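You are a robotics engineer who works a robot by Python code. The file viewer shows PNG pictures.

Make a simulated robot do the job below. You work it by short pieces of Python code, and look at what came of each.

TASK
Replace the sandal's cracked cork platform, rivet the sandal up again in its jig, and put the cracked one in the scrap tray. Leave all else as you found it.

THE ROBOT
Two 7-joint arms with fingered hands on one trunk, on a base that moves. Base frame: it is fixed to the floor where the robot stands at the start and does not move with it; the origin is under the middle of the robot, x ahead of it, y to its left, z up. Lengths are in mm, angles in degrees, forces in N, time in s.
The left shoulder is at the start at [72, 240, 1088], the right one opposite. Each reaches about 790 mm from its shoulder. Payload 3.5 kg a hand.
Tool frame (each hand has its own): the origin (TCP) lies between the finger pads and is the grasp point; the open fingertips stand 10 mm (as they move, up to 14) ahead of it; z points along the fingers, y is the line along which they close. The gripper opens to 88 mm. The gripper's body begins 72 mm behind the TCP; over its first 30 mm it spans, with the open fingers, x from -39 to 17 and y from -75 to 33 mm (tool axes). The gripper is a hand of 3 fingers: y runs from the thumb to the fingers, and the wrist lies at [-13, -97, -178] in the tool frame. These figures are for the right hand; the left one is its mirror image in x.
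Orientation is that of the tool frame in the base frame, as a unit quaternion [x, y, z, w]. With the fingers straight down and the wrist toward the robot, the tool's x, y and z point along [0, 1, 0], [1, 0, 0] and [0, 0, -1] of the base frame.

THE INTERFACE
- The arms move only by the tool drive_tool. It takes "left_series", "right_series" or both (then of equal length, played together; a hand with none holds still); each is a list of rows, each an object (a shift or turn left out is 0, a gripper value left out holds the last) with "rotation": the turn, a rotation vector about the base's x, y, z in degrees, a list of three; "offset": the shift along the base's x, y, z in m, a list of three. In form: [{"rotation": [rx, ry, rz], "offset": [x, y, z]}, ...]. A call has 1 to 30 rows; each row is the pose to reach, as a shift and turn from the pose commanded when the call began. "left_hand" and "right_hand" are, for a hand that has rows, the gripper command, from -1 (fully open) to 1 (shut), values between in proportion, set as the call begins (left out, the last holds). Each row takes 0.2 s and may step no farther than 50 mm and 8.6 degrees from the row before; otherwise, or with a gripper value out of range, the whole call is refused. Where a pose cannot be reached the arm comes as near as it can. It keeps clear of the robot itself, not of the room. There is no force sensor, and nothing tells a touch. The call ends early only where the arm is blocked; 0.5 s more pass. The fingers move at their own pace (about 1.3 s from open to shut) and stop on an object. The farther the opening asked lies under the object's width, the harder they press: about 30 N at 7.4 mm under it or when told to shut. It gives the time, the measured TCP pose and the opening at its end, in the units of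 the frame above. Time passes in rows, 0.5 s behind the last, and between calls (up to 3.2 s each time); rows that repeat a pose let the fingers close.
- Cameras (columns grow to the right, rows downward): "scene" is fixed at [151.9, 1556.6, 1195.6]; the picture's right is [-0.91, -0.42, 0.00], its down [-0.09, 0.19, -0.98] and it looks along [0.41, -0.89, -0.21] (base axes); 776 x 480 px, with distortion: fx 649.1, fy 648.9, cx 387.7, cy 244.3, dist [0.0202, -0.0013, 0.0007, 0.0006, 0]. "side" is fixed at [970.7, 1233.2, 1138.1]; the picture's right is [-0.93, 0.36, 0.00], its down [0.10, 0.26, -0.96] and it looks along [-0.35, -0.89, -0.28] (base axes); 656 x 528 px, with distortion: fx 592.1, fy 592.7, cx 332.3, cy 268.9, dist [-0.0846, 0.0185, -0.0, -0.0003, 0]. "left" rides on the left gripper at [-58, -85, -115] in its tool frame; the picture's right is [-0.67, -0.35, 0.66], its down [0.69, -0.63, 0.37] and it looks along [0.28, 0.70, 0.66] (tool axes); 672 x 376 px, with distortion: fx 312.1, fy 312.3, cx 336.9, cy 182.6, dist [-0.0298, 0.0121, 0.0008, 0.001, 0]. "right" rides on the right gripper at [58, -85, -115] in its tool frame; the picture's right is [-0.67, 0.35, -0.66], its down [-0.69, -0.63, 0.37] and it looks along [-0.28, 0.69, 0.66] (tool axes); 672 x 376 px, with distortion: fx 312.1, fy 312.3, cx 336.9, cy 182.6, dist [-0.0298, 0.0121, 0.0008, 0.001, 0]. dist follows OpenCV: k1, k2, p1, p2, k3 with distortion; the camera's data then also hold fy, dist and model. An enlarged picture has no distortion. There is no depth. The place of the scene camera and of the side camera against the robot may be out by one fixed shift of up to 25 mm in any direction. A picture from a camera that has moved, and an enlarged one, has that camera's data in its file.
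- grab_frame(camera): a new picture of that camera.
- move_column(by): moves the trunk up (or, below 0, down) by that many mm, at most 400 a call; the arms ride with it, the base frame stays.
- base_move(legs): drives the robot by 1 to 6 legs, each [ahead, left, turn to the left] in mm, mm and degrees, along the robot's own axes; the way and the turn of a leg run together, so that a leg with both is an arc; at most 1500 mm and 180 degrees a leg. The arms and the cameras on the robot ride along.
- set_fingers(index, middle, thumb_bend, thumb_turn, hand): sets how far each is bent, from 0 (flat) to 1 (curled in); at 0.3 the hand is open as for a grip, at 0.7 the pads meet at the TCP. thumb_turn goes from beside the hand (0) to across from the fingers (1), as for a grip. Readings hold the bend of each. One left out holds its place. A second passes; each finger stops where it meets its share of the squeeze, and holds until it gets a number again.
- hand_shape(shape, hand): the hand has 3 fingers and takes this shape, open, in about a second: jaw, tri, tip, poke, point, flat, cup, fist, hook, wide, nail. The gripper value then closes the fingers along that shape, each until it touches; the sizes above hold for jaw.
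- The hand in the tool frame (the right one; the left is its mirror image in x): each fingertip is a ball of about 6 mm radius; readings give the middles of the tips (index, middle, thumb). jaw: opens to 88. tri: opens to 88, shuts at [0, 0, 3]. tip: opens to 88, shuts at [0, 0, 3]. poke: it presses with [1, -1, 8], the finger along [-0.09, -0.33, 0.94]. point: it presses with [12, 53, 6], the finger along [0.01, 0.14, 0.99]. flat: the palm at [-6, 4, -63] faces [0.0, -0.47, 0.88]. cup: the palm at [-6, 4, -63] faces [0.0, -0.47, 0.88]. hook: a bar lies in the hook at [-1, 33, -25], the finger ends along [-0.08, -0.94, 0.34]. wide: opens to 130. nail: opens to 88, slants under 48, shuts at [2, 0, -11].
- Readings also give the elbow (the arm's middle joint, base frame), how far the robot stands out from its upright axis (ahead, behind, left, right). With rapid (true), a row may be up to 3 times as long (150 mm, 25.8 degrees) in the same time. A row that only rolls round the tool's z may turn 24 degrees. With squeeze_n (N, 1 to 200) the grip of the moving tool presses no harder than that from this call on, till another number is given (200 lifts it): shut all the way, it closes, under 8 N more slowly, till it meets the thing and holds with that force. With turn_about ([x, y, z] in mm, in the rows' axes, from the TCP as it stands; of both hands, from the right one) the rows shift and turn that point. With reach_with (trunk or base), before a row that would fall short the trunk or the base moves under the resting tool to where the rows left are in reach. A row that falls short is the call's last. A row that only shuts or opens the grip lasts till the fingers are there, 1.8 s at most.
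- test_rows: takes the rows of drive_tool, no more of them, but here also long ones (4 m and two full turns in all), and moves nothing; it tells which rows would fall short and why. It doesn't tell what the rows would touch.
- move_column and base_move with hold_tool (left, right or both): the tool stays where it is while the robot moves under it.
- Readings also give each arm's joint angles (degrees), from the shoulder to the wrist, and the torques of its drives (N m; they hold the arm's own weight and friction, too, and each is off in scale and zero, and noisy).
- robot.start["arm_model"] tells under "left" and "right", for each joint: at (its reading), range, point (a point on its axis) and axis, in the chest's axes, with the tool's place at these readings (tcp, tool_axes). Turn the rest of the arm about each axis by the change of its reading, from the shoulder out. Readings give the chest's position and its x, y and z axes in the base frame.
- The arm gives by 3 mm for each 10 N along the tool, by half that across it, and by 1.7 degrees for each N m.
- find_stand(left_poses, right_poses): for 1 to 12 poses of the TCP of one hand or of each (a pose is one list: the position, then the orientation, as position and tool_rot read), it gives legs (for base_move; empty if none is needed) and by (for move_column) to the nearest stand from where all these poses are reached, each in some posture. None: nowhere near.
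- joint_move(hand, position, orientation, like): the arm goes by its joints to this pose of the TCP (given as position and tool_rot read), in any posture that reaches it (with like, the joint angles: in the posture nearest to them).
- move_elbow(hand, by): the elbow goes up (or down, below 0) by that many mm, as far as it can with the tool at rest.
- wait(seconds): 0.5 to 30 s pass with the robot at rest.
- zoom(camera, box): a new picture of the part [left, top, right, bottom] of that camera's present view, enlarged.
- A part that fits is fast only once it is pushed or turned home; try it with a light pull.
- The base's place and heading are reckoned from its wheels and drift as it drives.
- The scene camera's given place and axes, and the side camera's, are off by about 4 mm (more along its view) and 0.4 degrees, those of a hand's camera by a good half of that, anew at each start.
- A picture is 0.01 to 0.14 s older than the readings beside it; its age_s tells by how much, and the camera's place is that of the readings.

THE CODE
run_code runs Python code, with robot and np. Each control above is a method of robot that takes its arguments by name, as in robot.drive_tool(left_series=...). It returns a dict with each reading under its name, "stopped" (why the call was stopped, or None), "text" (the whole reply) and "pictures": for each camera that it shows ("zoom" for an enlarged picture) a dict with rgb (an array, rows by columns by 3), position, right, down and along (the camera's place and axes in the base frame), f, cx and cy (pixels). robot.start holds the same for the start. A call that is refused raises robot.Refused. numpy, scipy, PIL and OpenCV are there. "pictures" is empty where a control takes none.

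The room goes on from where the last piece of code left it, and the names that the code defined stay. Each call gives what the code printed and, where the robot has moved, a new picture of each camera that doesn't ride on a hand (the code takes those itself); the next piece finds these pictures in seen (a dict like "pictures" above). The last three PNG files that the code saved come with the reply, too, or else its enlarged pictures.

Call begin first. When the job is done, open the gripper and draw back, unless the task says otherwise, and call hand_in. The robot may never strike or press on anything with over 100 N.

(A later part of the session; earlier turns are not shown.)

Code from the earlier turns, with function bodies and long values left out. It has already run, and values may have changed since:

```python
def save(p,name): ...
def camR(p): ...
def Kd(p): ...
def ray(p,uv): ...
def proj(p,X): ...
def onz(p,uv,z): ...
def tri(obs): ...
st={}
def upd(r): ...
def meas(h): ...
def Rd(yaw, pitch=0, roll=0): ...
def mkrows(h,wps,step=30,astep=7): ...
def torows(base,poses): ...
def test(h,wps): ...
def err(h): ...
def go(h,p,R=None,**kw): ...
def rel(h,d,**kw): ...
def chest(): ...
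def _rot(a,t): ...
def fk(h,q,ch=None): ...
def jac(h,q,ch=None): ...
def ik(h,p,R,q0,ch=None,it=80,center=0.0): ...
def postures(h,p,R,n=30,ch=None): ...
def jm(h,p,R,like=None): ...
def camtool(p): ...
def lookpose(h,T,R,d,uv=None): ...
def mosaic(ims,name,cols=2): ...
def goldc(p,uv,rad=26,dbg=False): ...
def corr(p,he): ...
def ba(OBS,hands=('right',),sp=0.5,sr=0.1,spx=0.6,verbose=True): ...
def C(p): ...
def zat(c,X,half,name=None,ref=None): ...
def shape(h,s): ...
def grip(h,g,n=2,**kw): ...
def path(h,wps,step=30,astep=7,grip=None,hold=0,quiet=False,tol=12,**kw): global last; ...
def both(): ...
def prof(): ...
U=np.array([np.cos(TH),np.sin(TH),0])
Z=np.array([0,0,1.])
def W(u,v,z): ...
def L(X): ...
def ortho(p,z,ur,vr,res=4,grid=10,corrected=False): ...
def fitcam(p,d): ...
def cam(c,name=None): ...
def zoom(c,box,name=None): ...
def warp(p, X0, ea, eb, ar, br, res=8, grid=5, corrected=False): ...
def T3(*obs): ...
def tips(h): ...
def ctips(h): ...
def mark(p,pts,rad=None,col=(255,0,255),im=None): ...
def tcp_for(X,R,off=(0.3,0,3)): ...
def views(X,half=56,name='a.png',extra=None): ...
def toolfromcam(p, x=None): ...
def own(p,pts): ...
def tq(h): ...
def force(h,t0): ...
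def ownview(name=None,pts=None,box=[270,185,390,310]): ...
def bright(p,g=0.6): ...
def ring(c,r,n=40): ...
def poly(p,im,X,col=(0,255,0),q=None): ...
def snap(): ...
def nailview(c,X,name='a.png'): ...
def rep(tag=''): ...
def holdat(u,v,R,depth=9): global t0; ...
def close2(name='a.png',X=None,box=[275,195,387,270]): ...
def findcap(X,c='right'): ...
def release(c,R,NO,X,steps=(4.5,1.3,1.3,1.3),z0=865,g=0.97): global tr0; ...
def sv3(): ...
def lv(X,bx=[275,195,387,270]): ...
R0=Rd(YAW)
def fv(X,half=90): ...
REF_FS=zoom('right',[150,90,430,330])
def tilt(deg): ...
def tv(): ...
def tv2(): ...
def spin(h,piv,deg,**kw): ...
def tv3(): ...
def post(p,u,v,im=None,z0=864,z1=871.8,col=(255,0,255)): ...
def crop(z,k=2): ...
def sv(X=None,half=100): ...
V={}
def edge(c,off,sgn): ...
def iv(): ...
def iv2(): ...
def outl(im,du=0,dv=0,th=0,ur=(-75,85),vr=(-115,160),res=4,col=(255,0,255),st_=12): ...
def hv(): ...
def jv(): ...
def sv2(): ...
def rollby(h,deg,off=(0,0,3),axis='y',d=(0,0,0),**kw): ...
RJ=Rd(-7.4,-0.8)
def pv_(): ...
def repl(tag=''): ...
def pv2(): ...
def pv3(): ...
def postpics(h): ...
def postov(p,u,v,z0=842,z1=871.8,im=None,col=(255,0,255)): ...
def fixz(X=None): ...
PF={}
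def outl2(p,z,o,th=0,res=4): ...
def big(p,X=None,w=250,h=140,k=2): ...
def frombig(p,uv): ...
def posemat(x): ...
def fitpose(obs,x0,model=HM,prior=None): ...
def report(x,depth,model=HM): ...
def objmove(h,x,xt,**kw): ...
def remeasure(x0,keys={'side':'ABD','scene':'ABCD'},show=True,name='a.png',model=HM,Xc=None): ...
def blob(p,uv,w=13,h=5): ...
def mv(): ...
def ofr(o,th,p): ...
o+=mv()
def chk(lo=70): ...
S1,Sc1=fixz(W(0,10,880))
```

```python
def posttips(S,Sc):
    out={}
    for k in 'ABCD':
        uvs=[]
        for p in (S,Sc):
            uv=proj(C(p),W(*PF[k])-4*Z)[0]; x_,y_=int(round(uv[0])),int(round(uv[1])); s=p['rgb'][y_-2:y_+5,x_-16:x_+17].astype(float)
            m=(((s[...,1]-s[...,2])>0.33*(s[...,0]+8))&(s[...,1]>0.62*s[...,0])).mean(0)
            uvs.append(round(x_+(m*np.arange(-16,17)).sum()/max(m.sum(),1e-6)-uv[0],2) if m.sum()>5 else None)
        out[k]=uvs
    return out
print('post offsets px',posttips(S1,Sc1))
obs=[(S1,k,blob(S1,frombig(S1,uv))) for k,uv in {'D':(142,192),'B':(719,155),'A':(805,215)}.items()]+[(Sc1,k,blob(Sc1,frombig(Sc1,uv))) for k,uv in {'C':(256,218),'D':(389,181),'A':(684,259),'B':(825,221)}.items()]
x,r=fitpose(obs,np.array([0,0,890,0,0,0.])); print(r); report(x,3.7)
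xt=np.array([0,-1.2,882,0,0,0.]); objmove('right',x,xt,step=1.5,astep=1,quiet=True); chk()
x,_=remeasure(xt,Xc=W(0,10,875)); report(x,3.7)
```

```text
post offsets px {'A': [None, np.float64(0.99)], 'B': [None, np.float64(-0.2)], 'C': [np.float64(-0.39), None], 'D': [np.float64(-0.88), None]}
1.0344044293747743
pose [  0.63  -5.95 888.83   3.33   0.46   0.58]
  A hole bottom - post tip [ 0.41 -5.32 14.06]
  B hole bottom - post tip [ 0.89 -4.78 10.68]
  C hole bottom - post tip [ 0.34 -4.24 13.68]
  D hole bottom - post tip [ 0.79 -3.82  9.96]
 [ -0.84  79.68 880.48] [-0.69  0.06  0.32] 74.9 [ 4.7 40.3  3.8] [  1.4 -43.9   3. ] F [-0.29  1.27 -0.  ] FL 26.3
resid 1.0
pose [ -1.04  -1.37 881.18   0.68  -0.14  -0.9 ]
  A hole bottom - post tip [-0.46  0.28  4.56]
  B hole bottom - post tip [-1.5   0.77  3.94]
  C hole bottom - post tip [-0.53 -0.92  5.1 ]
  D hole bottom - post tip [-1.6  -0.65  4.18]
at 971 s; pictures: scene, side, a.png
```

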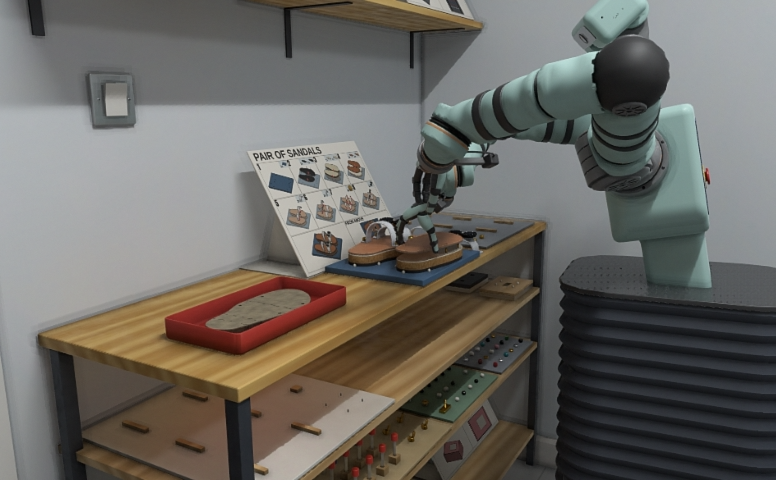

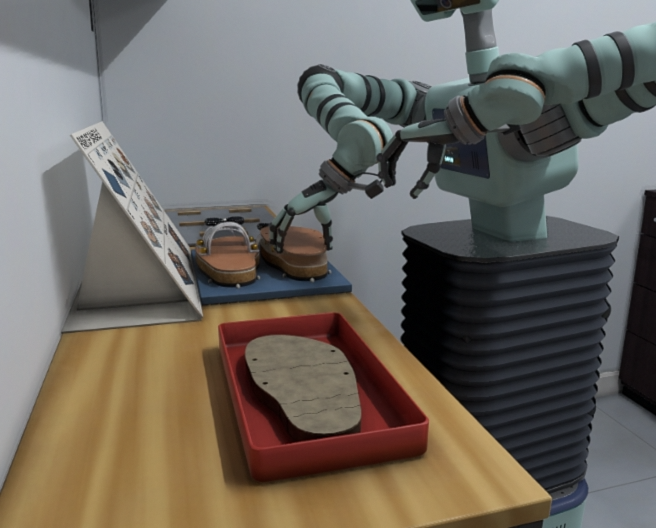

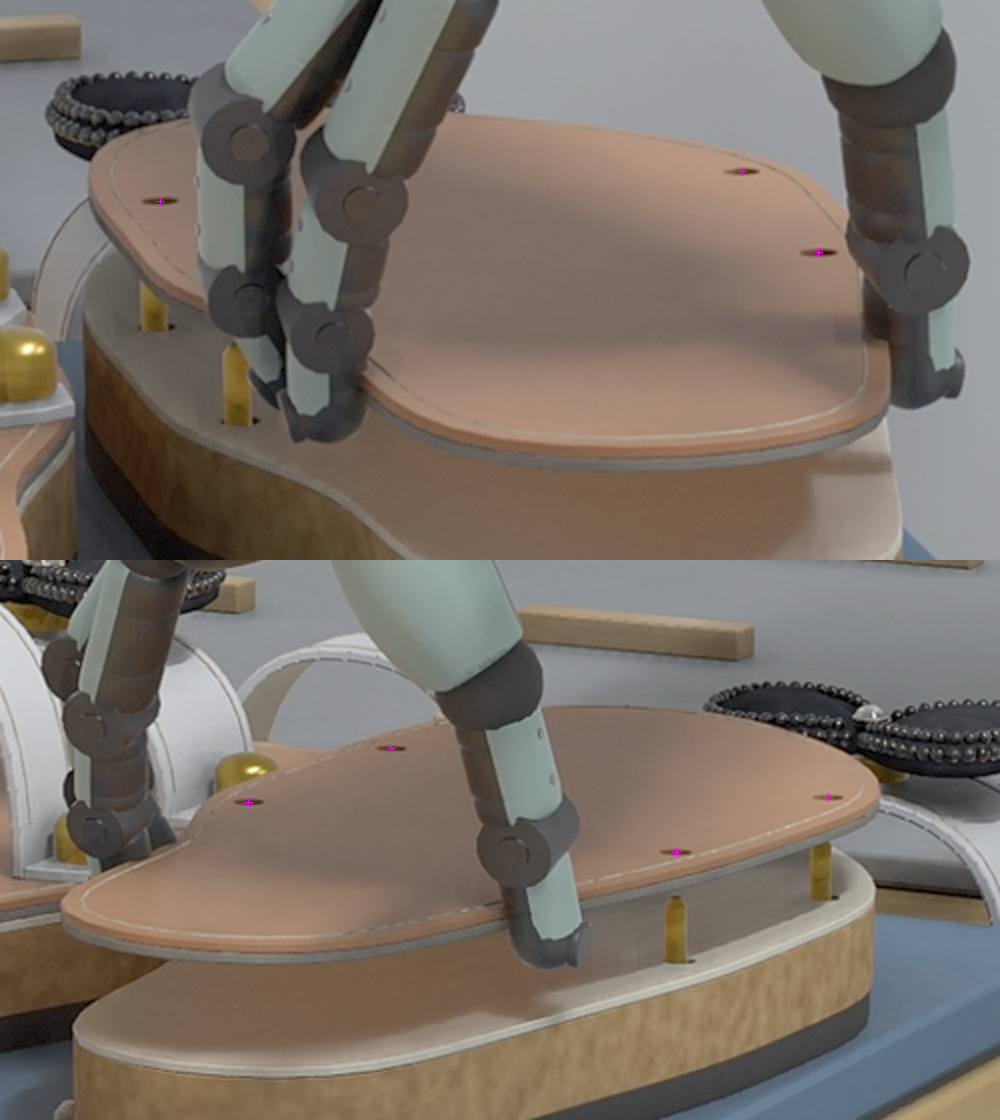

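```python
xt=np.array([0.1,-1.3,879.5,0,0,0.2]); xm=x+0.8*(xt-x); objmove('right',x,xm,step=1,astep=0.5,quiet=True); chk()
x,_=remeasure(xt,Xc=W(0,10,875)); report(x,3.7)
```

```text
[ -1.18  79.72 878.37] [ 0.24  0.29 -0.47] 74.9 [ 4.7 40.3  3.8] [  1.4 -43.9   3. ] F [-0.66  1.01  0.  ] FL 26.5
resid 1.05
pose [ -1.09  -1.16 879.69   0.21  -0.33  -0.06]
  A hole bottom - post tip [-0.94 -0.18  2.67]
  B hole bottom - post tip [-1.1   0.27  2.54]
  C hole bottom - post tip [-1.01 -0.08  3.51]
  D hole bottom - post tip [-1.19  0.21  3.09]
at 972 s; pictures: scene, side, a.png
```

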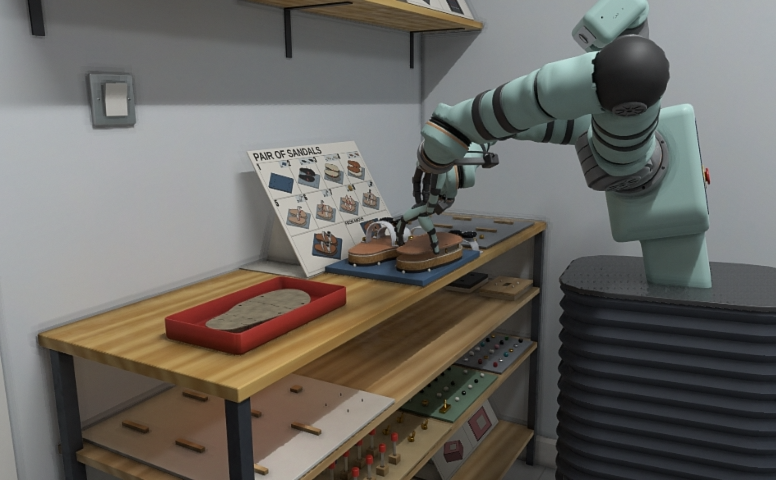

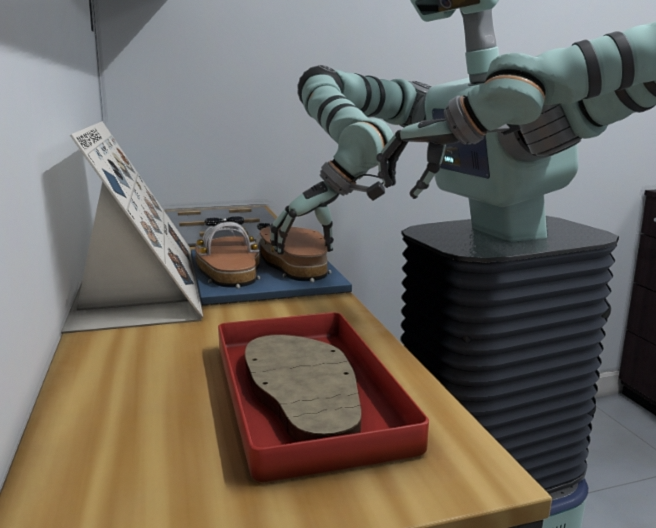

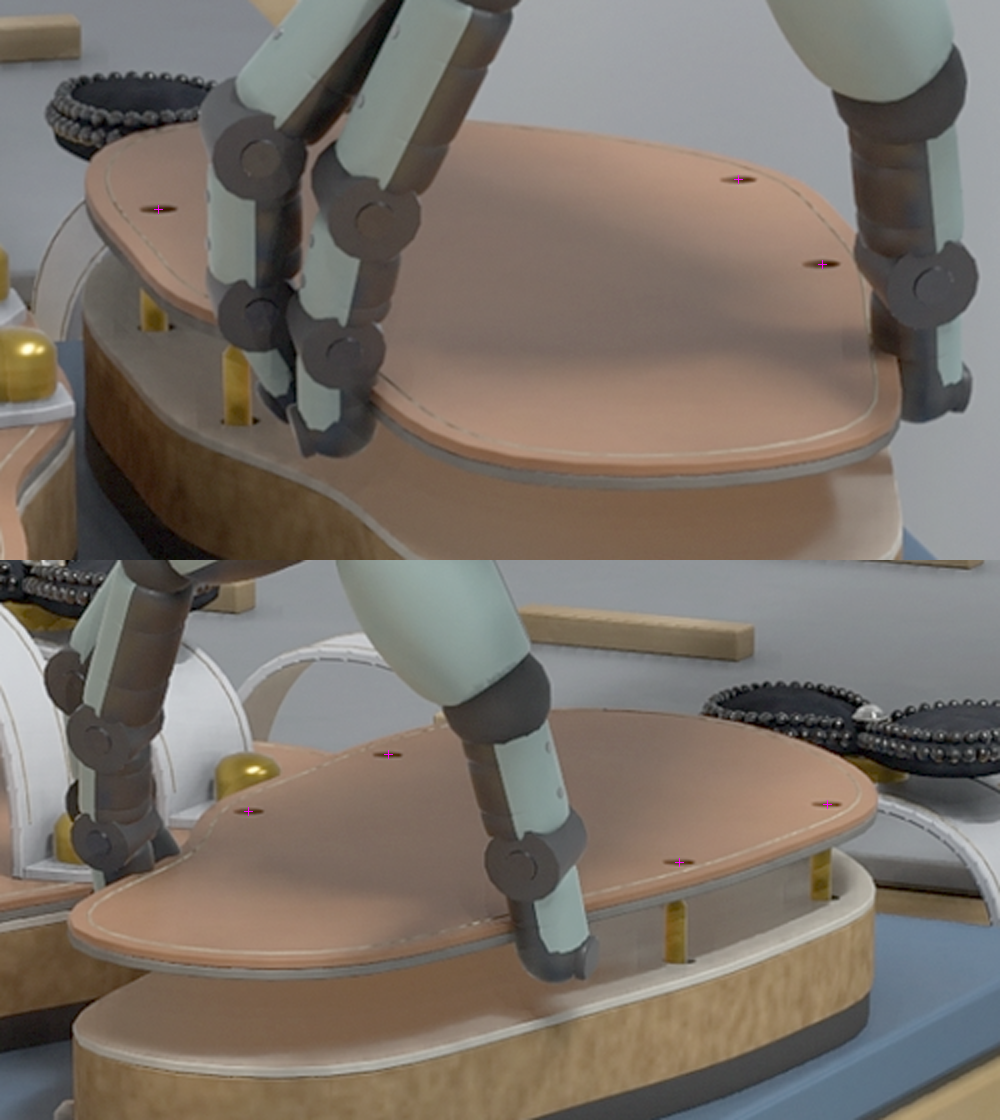

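```python
rel('right',0.9*U-1*Z,step=1,quiet=True); rel('right',[0,0,-8],step=1,quiet=True); chk()
mosaic(sv2(),'a.png')
```

```text
[ -0.28  79.72 869.37] [-0.15  0.27  0.83] 75.1 [ 4.7 40.3  3.8] [  0.2 -44.3   1.6] F [-1.53 -0.2   1.58] FL 25.1
at 975 s; pictures: scene, side, a.png
```

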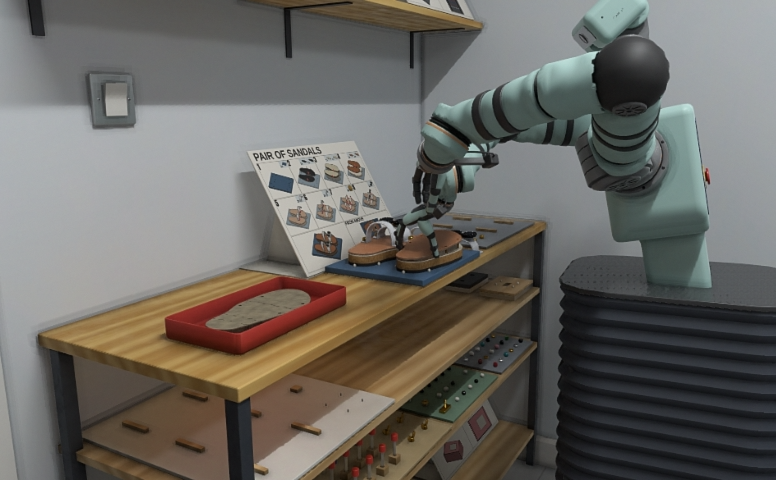

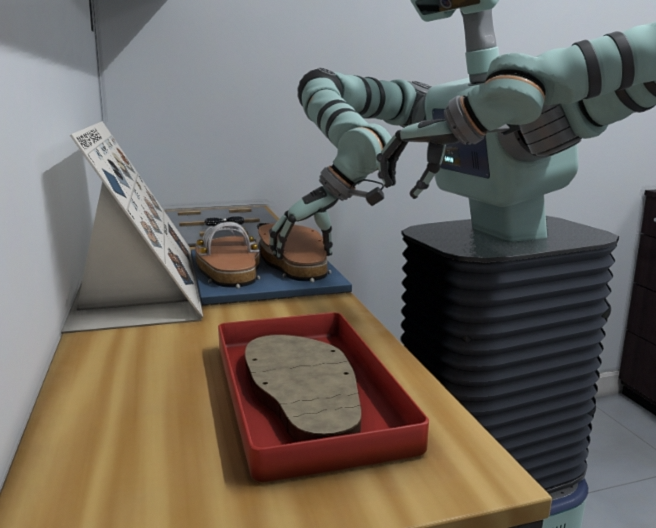

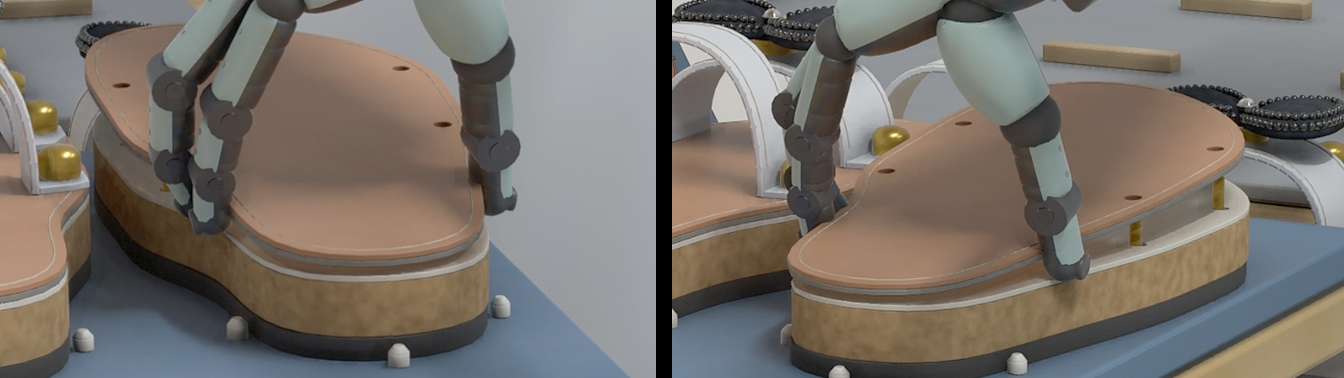

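```python
x,_=remeasure(np.array([1.3,-1,878,-4,0,0.]),Xc=W(0,10,875),name='b.png'); report(x,3.7)
rel('right',[0,0,7],step=1.5,quiet=True); chk()
S1,Sc1=fixz(W(0,10,880)); mosaic([big(S1),big(Sc1)],'a.png',1)
```

```text
resid 0.83
pose [  1.31  -1.65 878.29  -4.64   0.11   0.63]
  A hole bottom - post tip [ 1.07 -1.62 -0.91]
  B hole bottom - post tip [ 1.64 -0.99  4.04]
  C hole bottom - post tip [ 1.   -0.46 -0.76]
  D hole bottom - post tip [1.54 0.06 3.87]
 [ -0.28  79.72 876.37] [1.85 0.67 0.03] 74.8 [ 4.7 40.3  3.8] [  1.5 -44.5   1.6] F [ 0.47  1.85 -1.69] FL 26.5
at 976 s; pictures: scene, side, b.png, a.png
```

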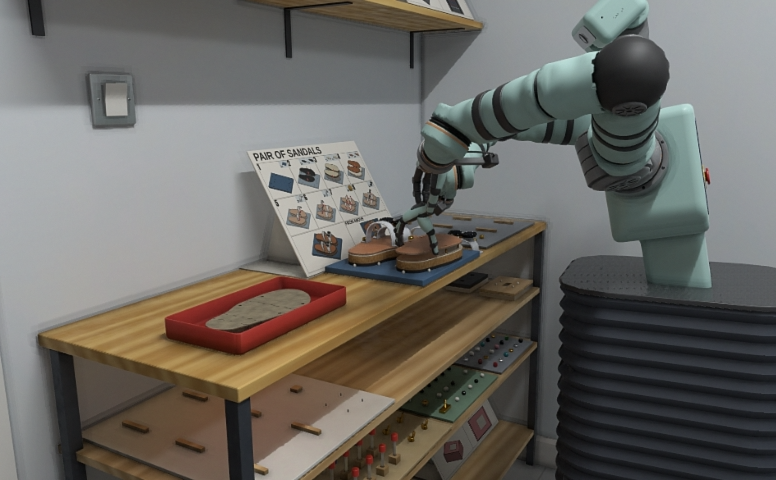

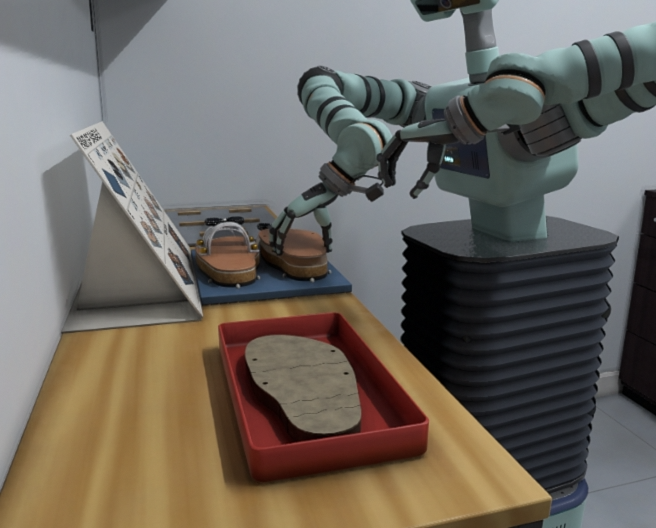

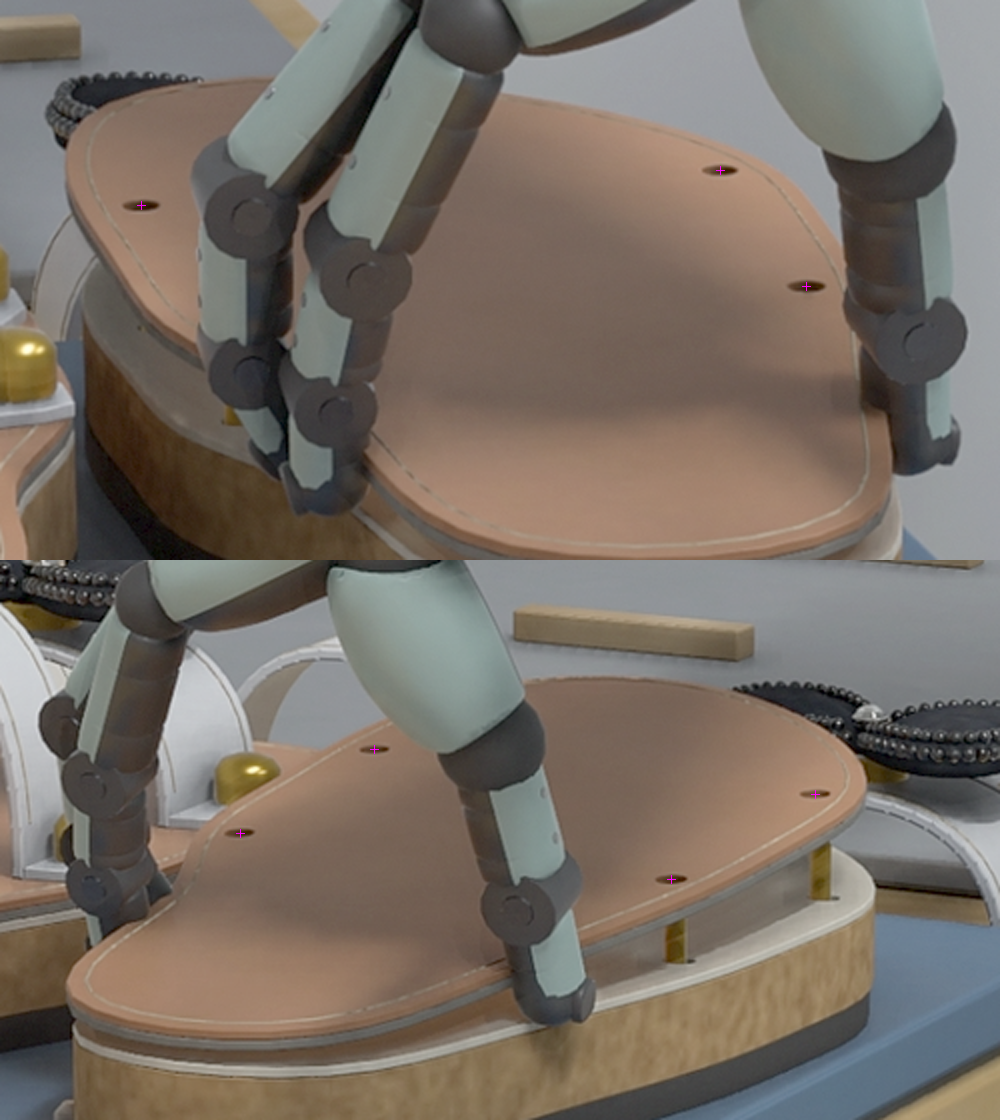

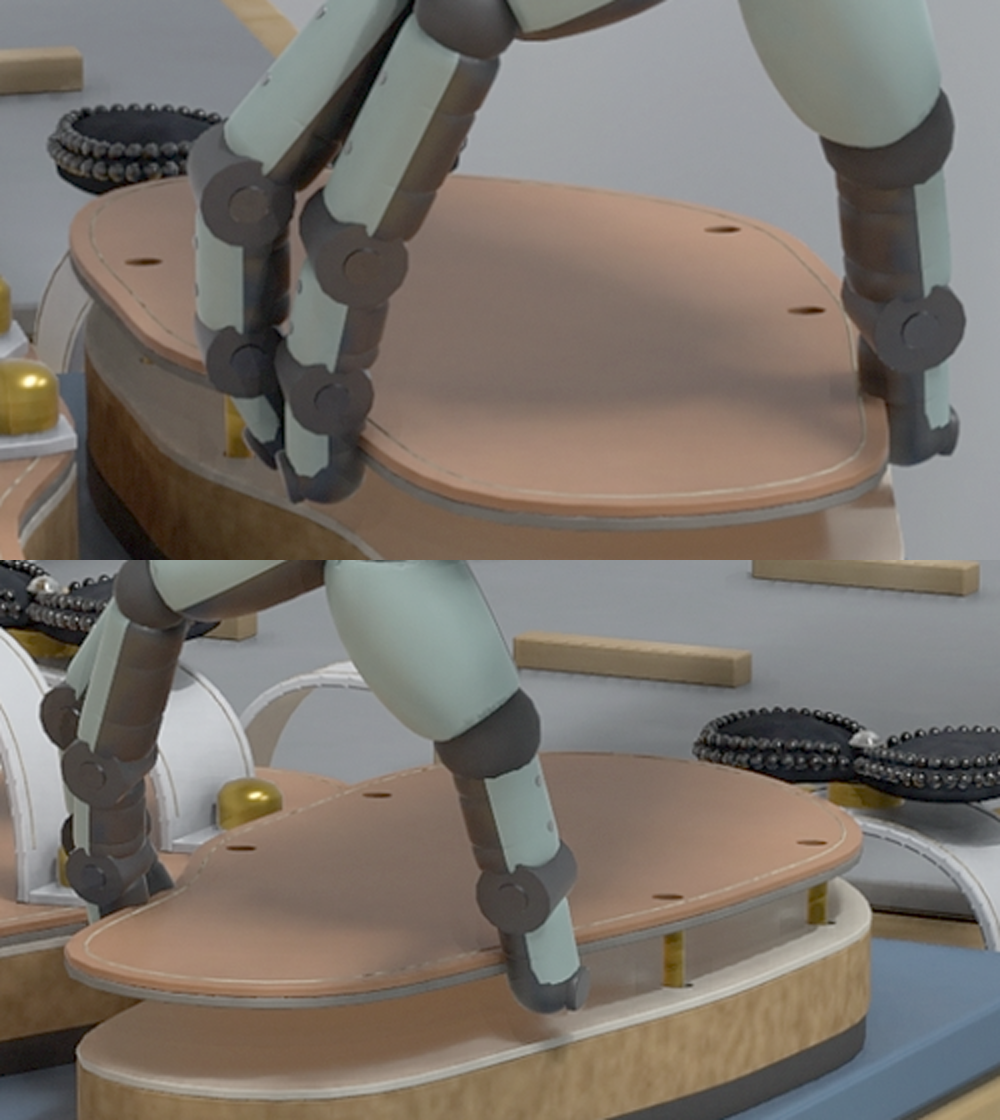

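```python
x,_=remeasure(np.array([1.3,-1,878,0,0,0.4]),Xc=W(0,10,875)); report(x,3.7)
tgt=np.array([0.1,-1.3]); tyaw=0.1
def servo(x,dz,n,stopz,gain=0.7,tol=0.6):
    for i in range(n):
        e=tgt-x[:2]; ey=tyaw-x[5]; big_=max(np.abs(e).max(),abs(ey)*0.8)
        d=0 if (big_>tol+0.3 and x[2]>875.2) else dz
        xt=x.copy(); xt[:2]+=gain*e; xt[5]+=gain*ey*(abs(ey)>0.25); xt[2]-=d
        objmove('right',x,xt,step=0.7,astep=0.5,quiet=True)
        x,_=remeasure(xt,Xc=W(0,10,875)); print(i,x.round(2),st['right_gripper_width'])
        if x[2]<stopz or abs(x[3])>2.5: break
    return x
x=servo(x,1.2,7,874.8)
```

```text
resid 1.06
pose [  1.44  -1.9  876.92   0.85  -0.18   0.27]
  A hole bottom - post tip [ 1.41 -1.14  0.37]
  B hole bottom - post tip [ 1.59 -0.69 -0.44]
  C hole bottom - post tip [ 1.34 -0.54  0.96]
  D hole bottom - post tip [ 1.49 -0.23 -0.15]
resid 0.98
0 [ -0.06  -1.5  876.92   1.13  -0.26   0.04] 74.8
resid 1.01
1 [ -0.53  -0.82 875.76   1.    -0.23   0.08] 74.8
resid 2.58
2 [ -0.34  -1.11 873.81   1.28  -0.2   -0.31] 74.8
at 978 s; pictures: scene, side, a.png
```

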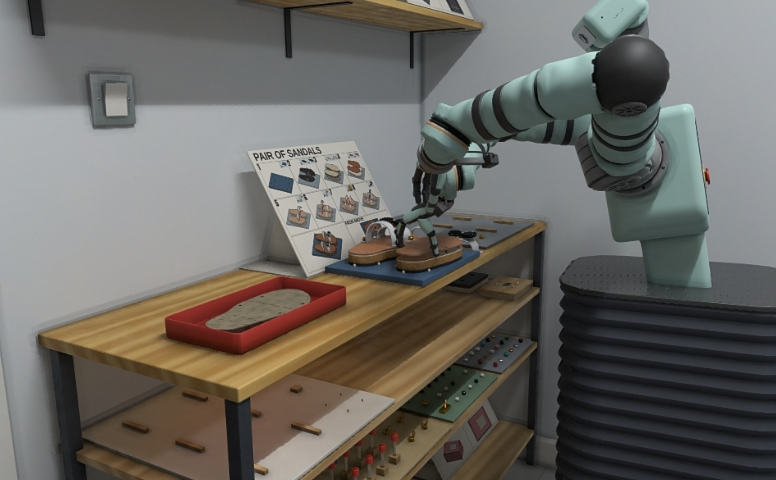

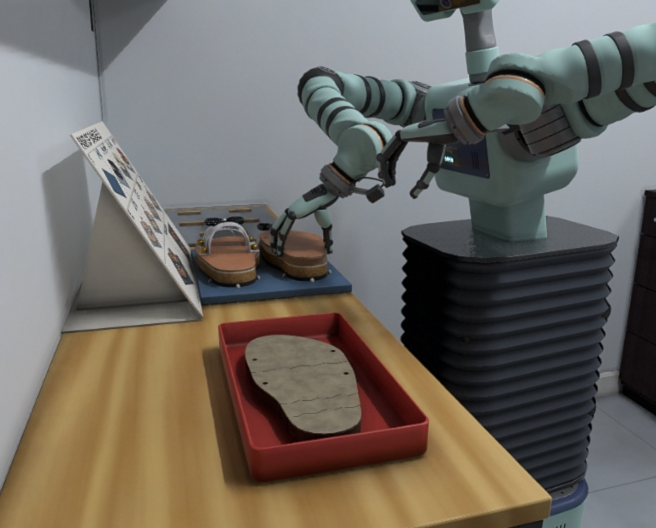

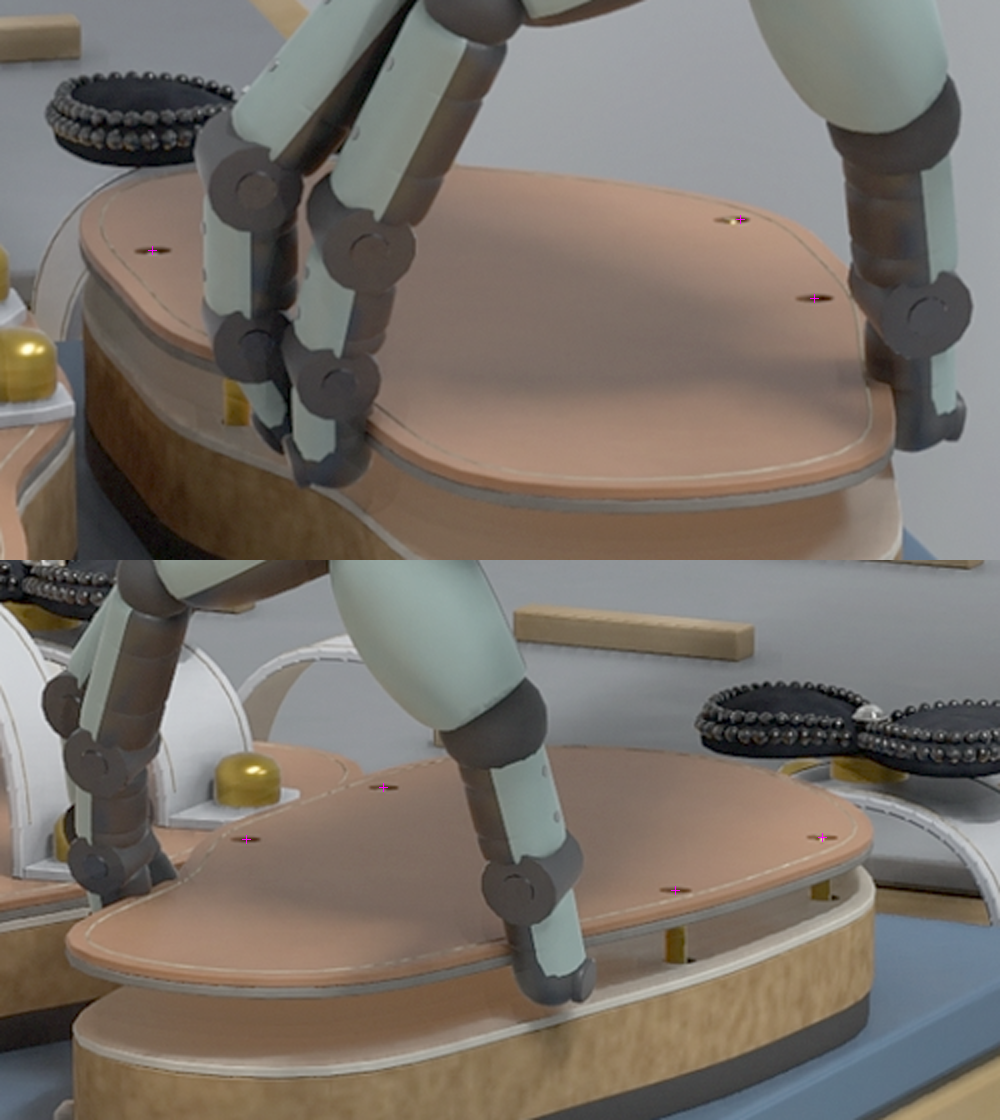

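```python
rel('right',0.2*U-6*Z,step=1,quiet=True); chk()
mosaic(sv2(),'a.png')
```

```text
[ -0.46  79.95 867.97] [-0.19  2.13  0.53] 74.8 [ 4.7 40.3  3.8] [  1.5 -44.5   1.6] F [-1.22 -0.46  1.32] FL 25.8
at 980 s; pictures: scene, side, a.png
```

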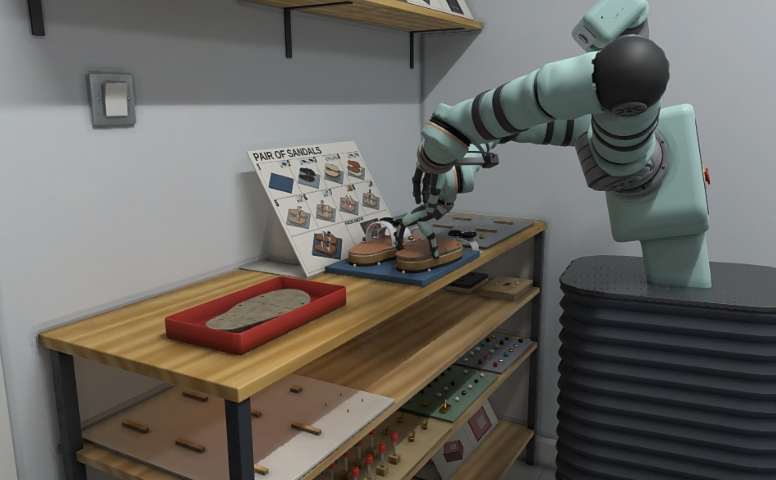

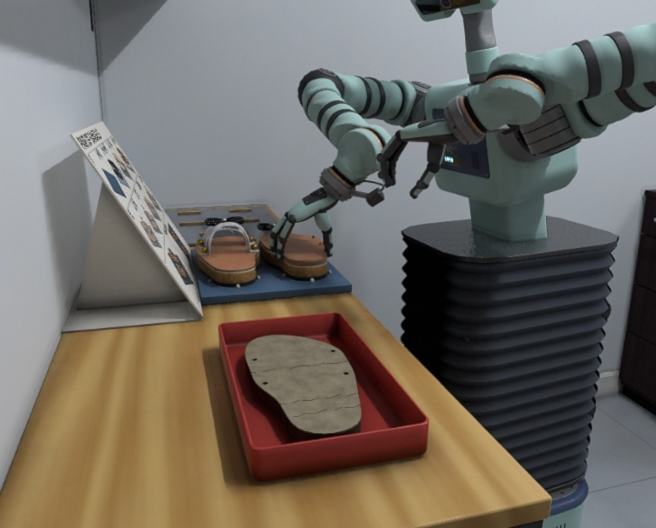

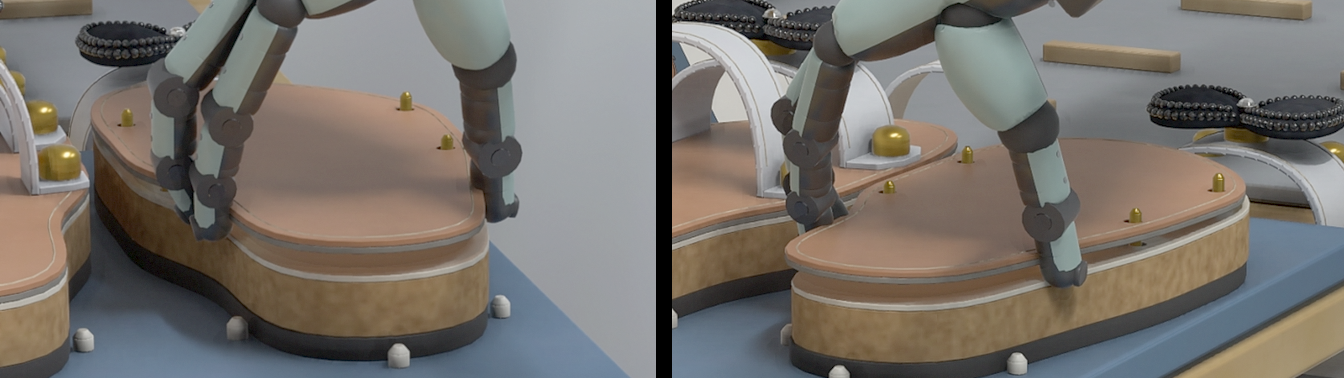

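```python
rel('right',[0,0,-2],step=1,quiet=True); chk()
grip('right',-1,n=4,squeeze_n=10); o=sv2()
rel('right',[0,0,15],step=3,quiet=True); rel('right',[0,0,50],step=10,quiet=True)
go('right',W(30,-20,975),Rd(45),step=18,astep=5,quiet=True); go('right',W(60,-30,1010),R0,step=18,astep=5,quiet=True)
V['r4']=cam('right'); o+=sv2(); mosaic(o,'a.png'); save(outl(bright(ortho(V['r4'],864,(-75,85),(-115,160),res=4))),'b.png')
```

```text
[ -0.46  79.95 865.97] [1.01 2.13 1.63] 74.8 [ 4.7 40.3  3.8] [ -0.2 -43.5   2.1] F [-1.74  0.18  2.21] FL 27.9
right grip -1 w 87.7 [[5.2, 49.4, 1.6], [-9.0, 49.3, 3.5], [0.5, -50.2, 1.1]] [0.3, 0.31, 0.3, 0.97]
at 990 s; pictures: scene, side, a.png, b.png
```

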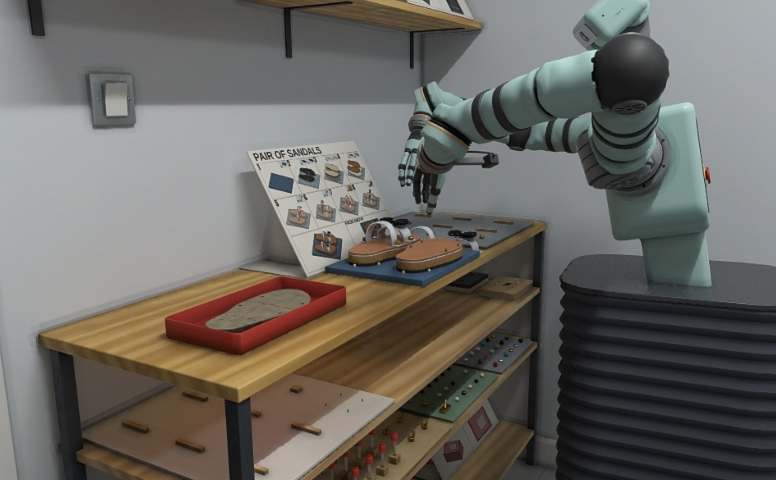

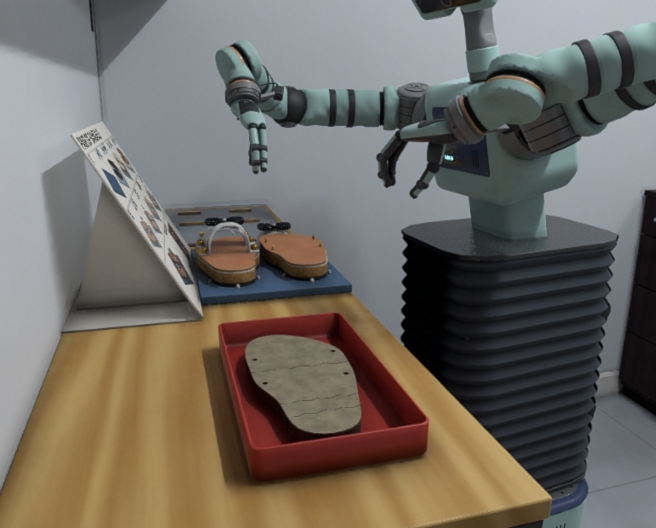

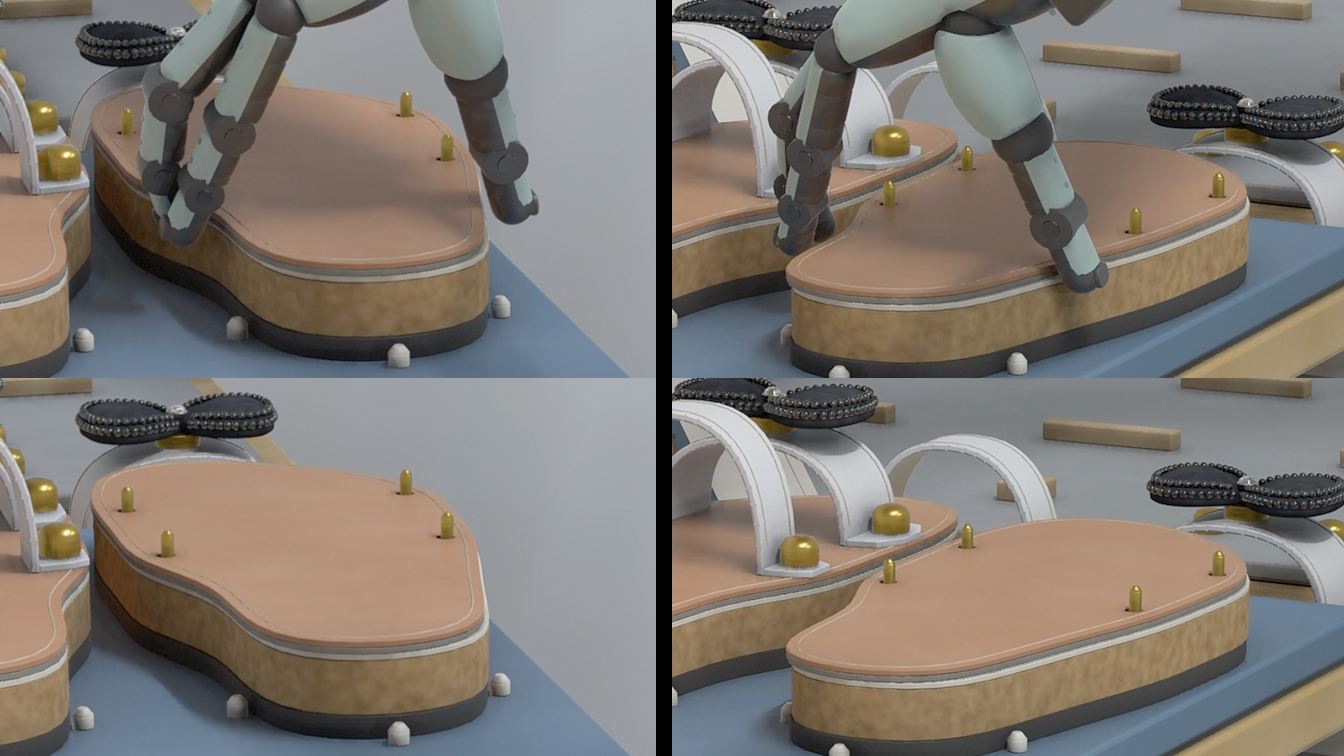

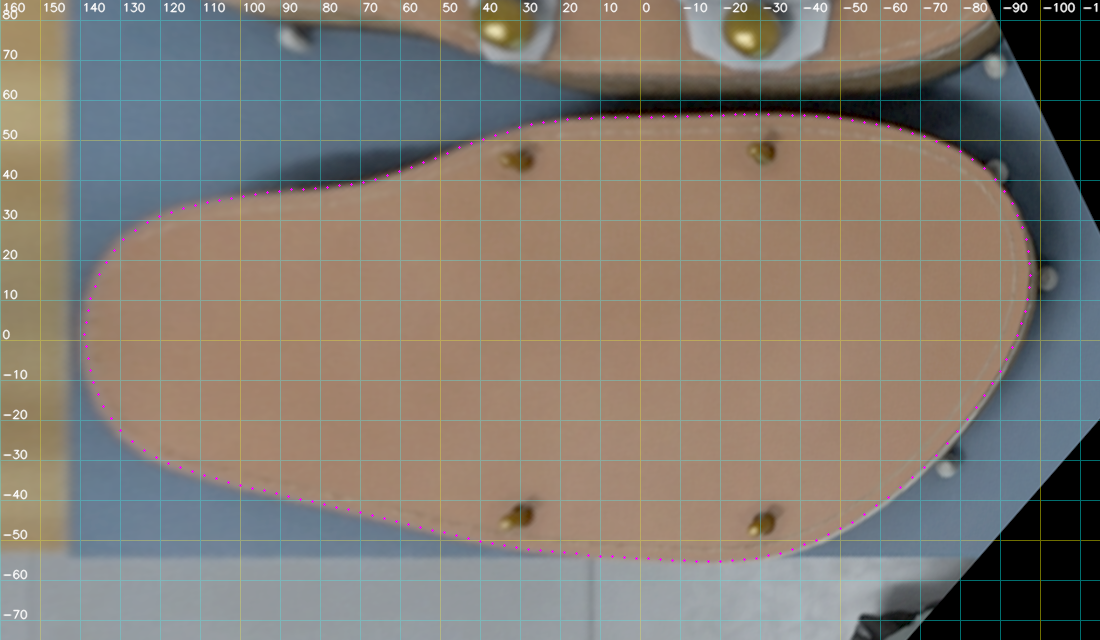

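```python
z=zoom('scene',[262,150,392,270]); save(bright(z,0.8),'a.png')
```

```text
at 990 s; pictures: a.png
```

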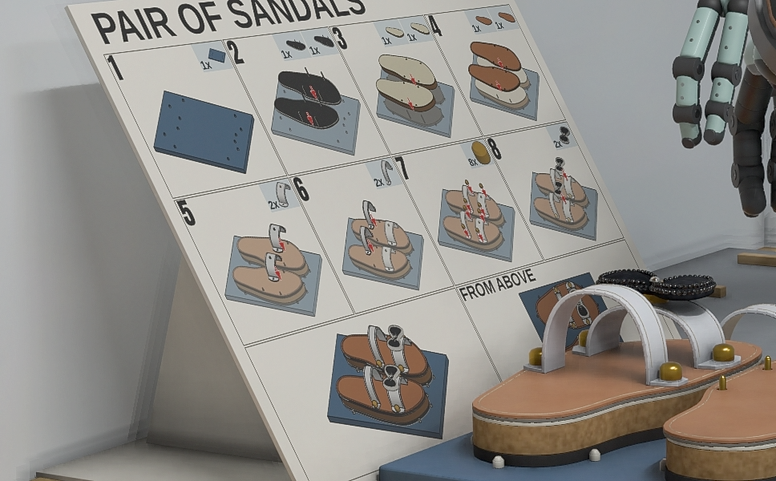

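```python
go('right',W(40,-165,930),R0,step=18,quiet=True); grip('right',-0.05,n=2,squeeze_n=6)
r=cam('right'); V['f1']=r
mosaic([bright(r),bright(ortho(r,821.5,(-60,70),(-200,-135),res=5,grid=5))],'a.png')
go('right',W(5,-168,880),R0,step=10,quiet=True); r2=cam('right')
mosaic([bright(r2),bright(ortho(r2,821.5,(-60,70),(-200,-135),res=5,grid=5)),bright(zoom('right',[150,90,430,330])),bright(REF_FS)],'b.png')
```

```text
right grip -0.05 w 45.6 [[5.5, 29.4, 2.4], [-9.4, 29.5, 2.5], [0.8, -28.5, 3.3]] [0.49, 0.49, 0.51, 1.0]
at 996 s; pictures: scene, side, a.png, b.png
```

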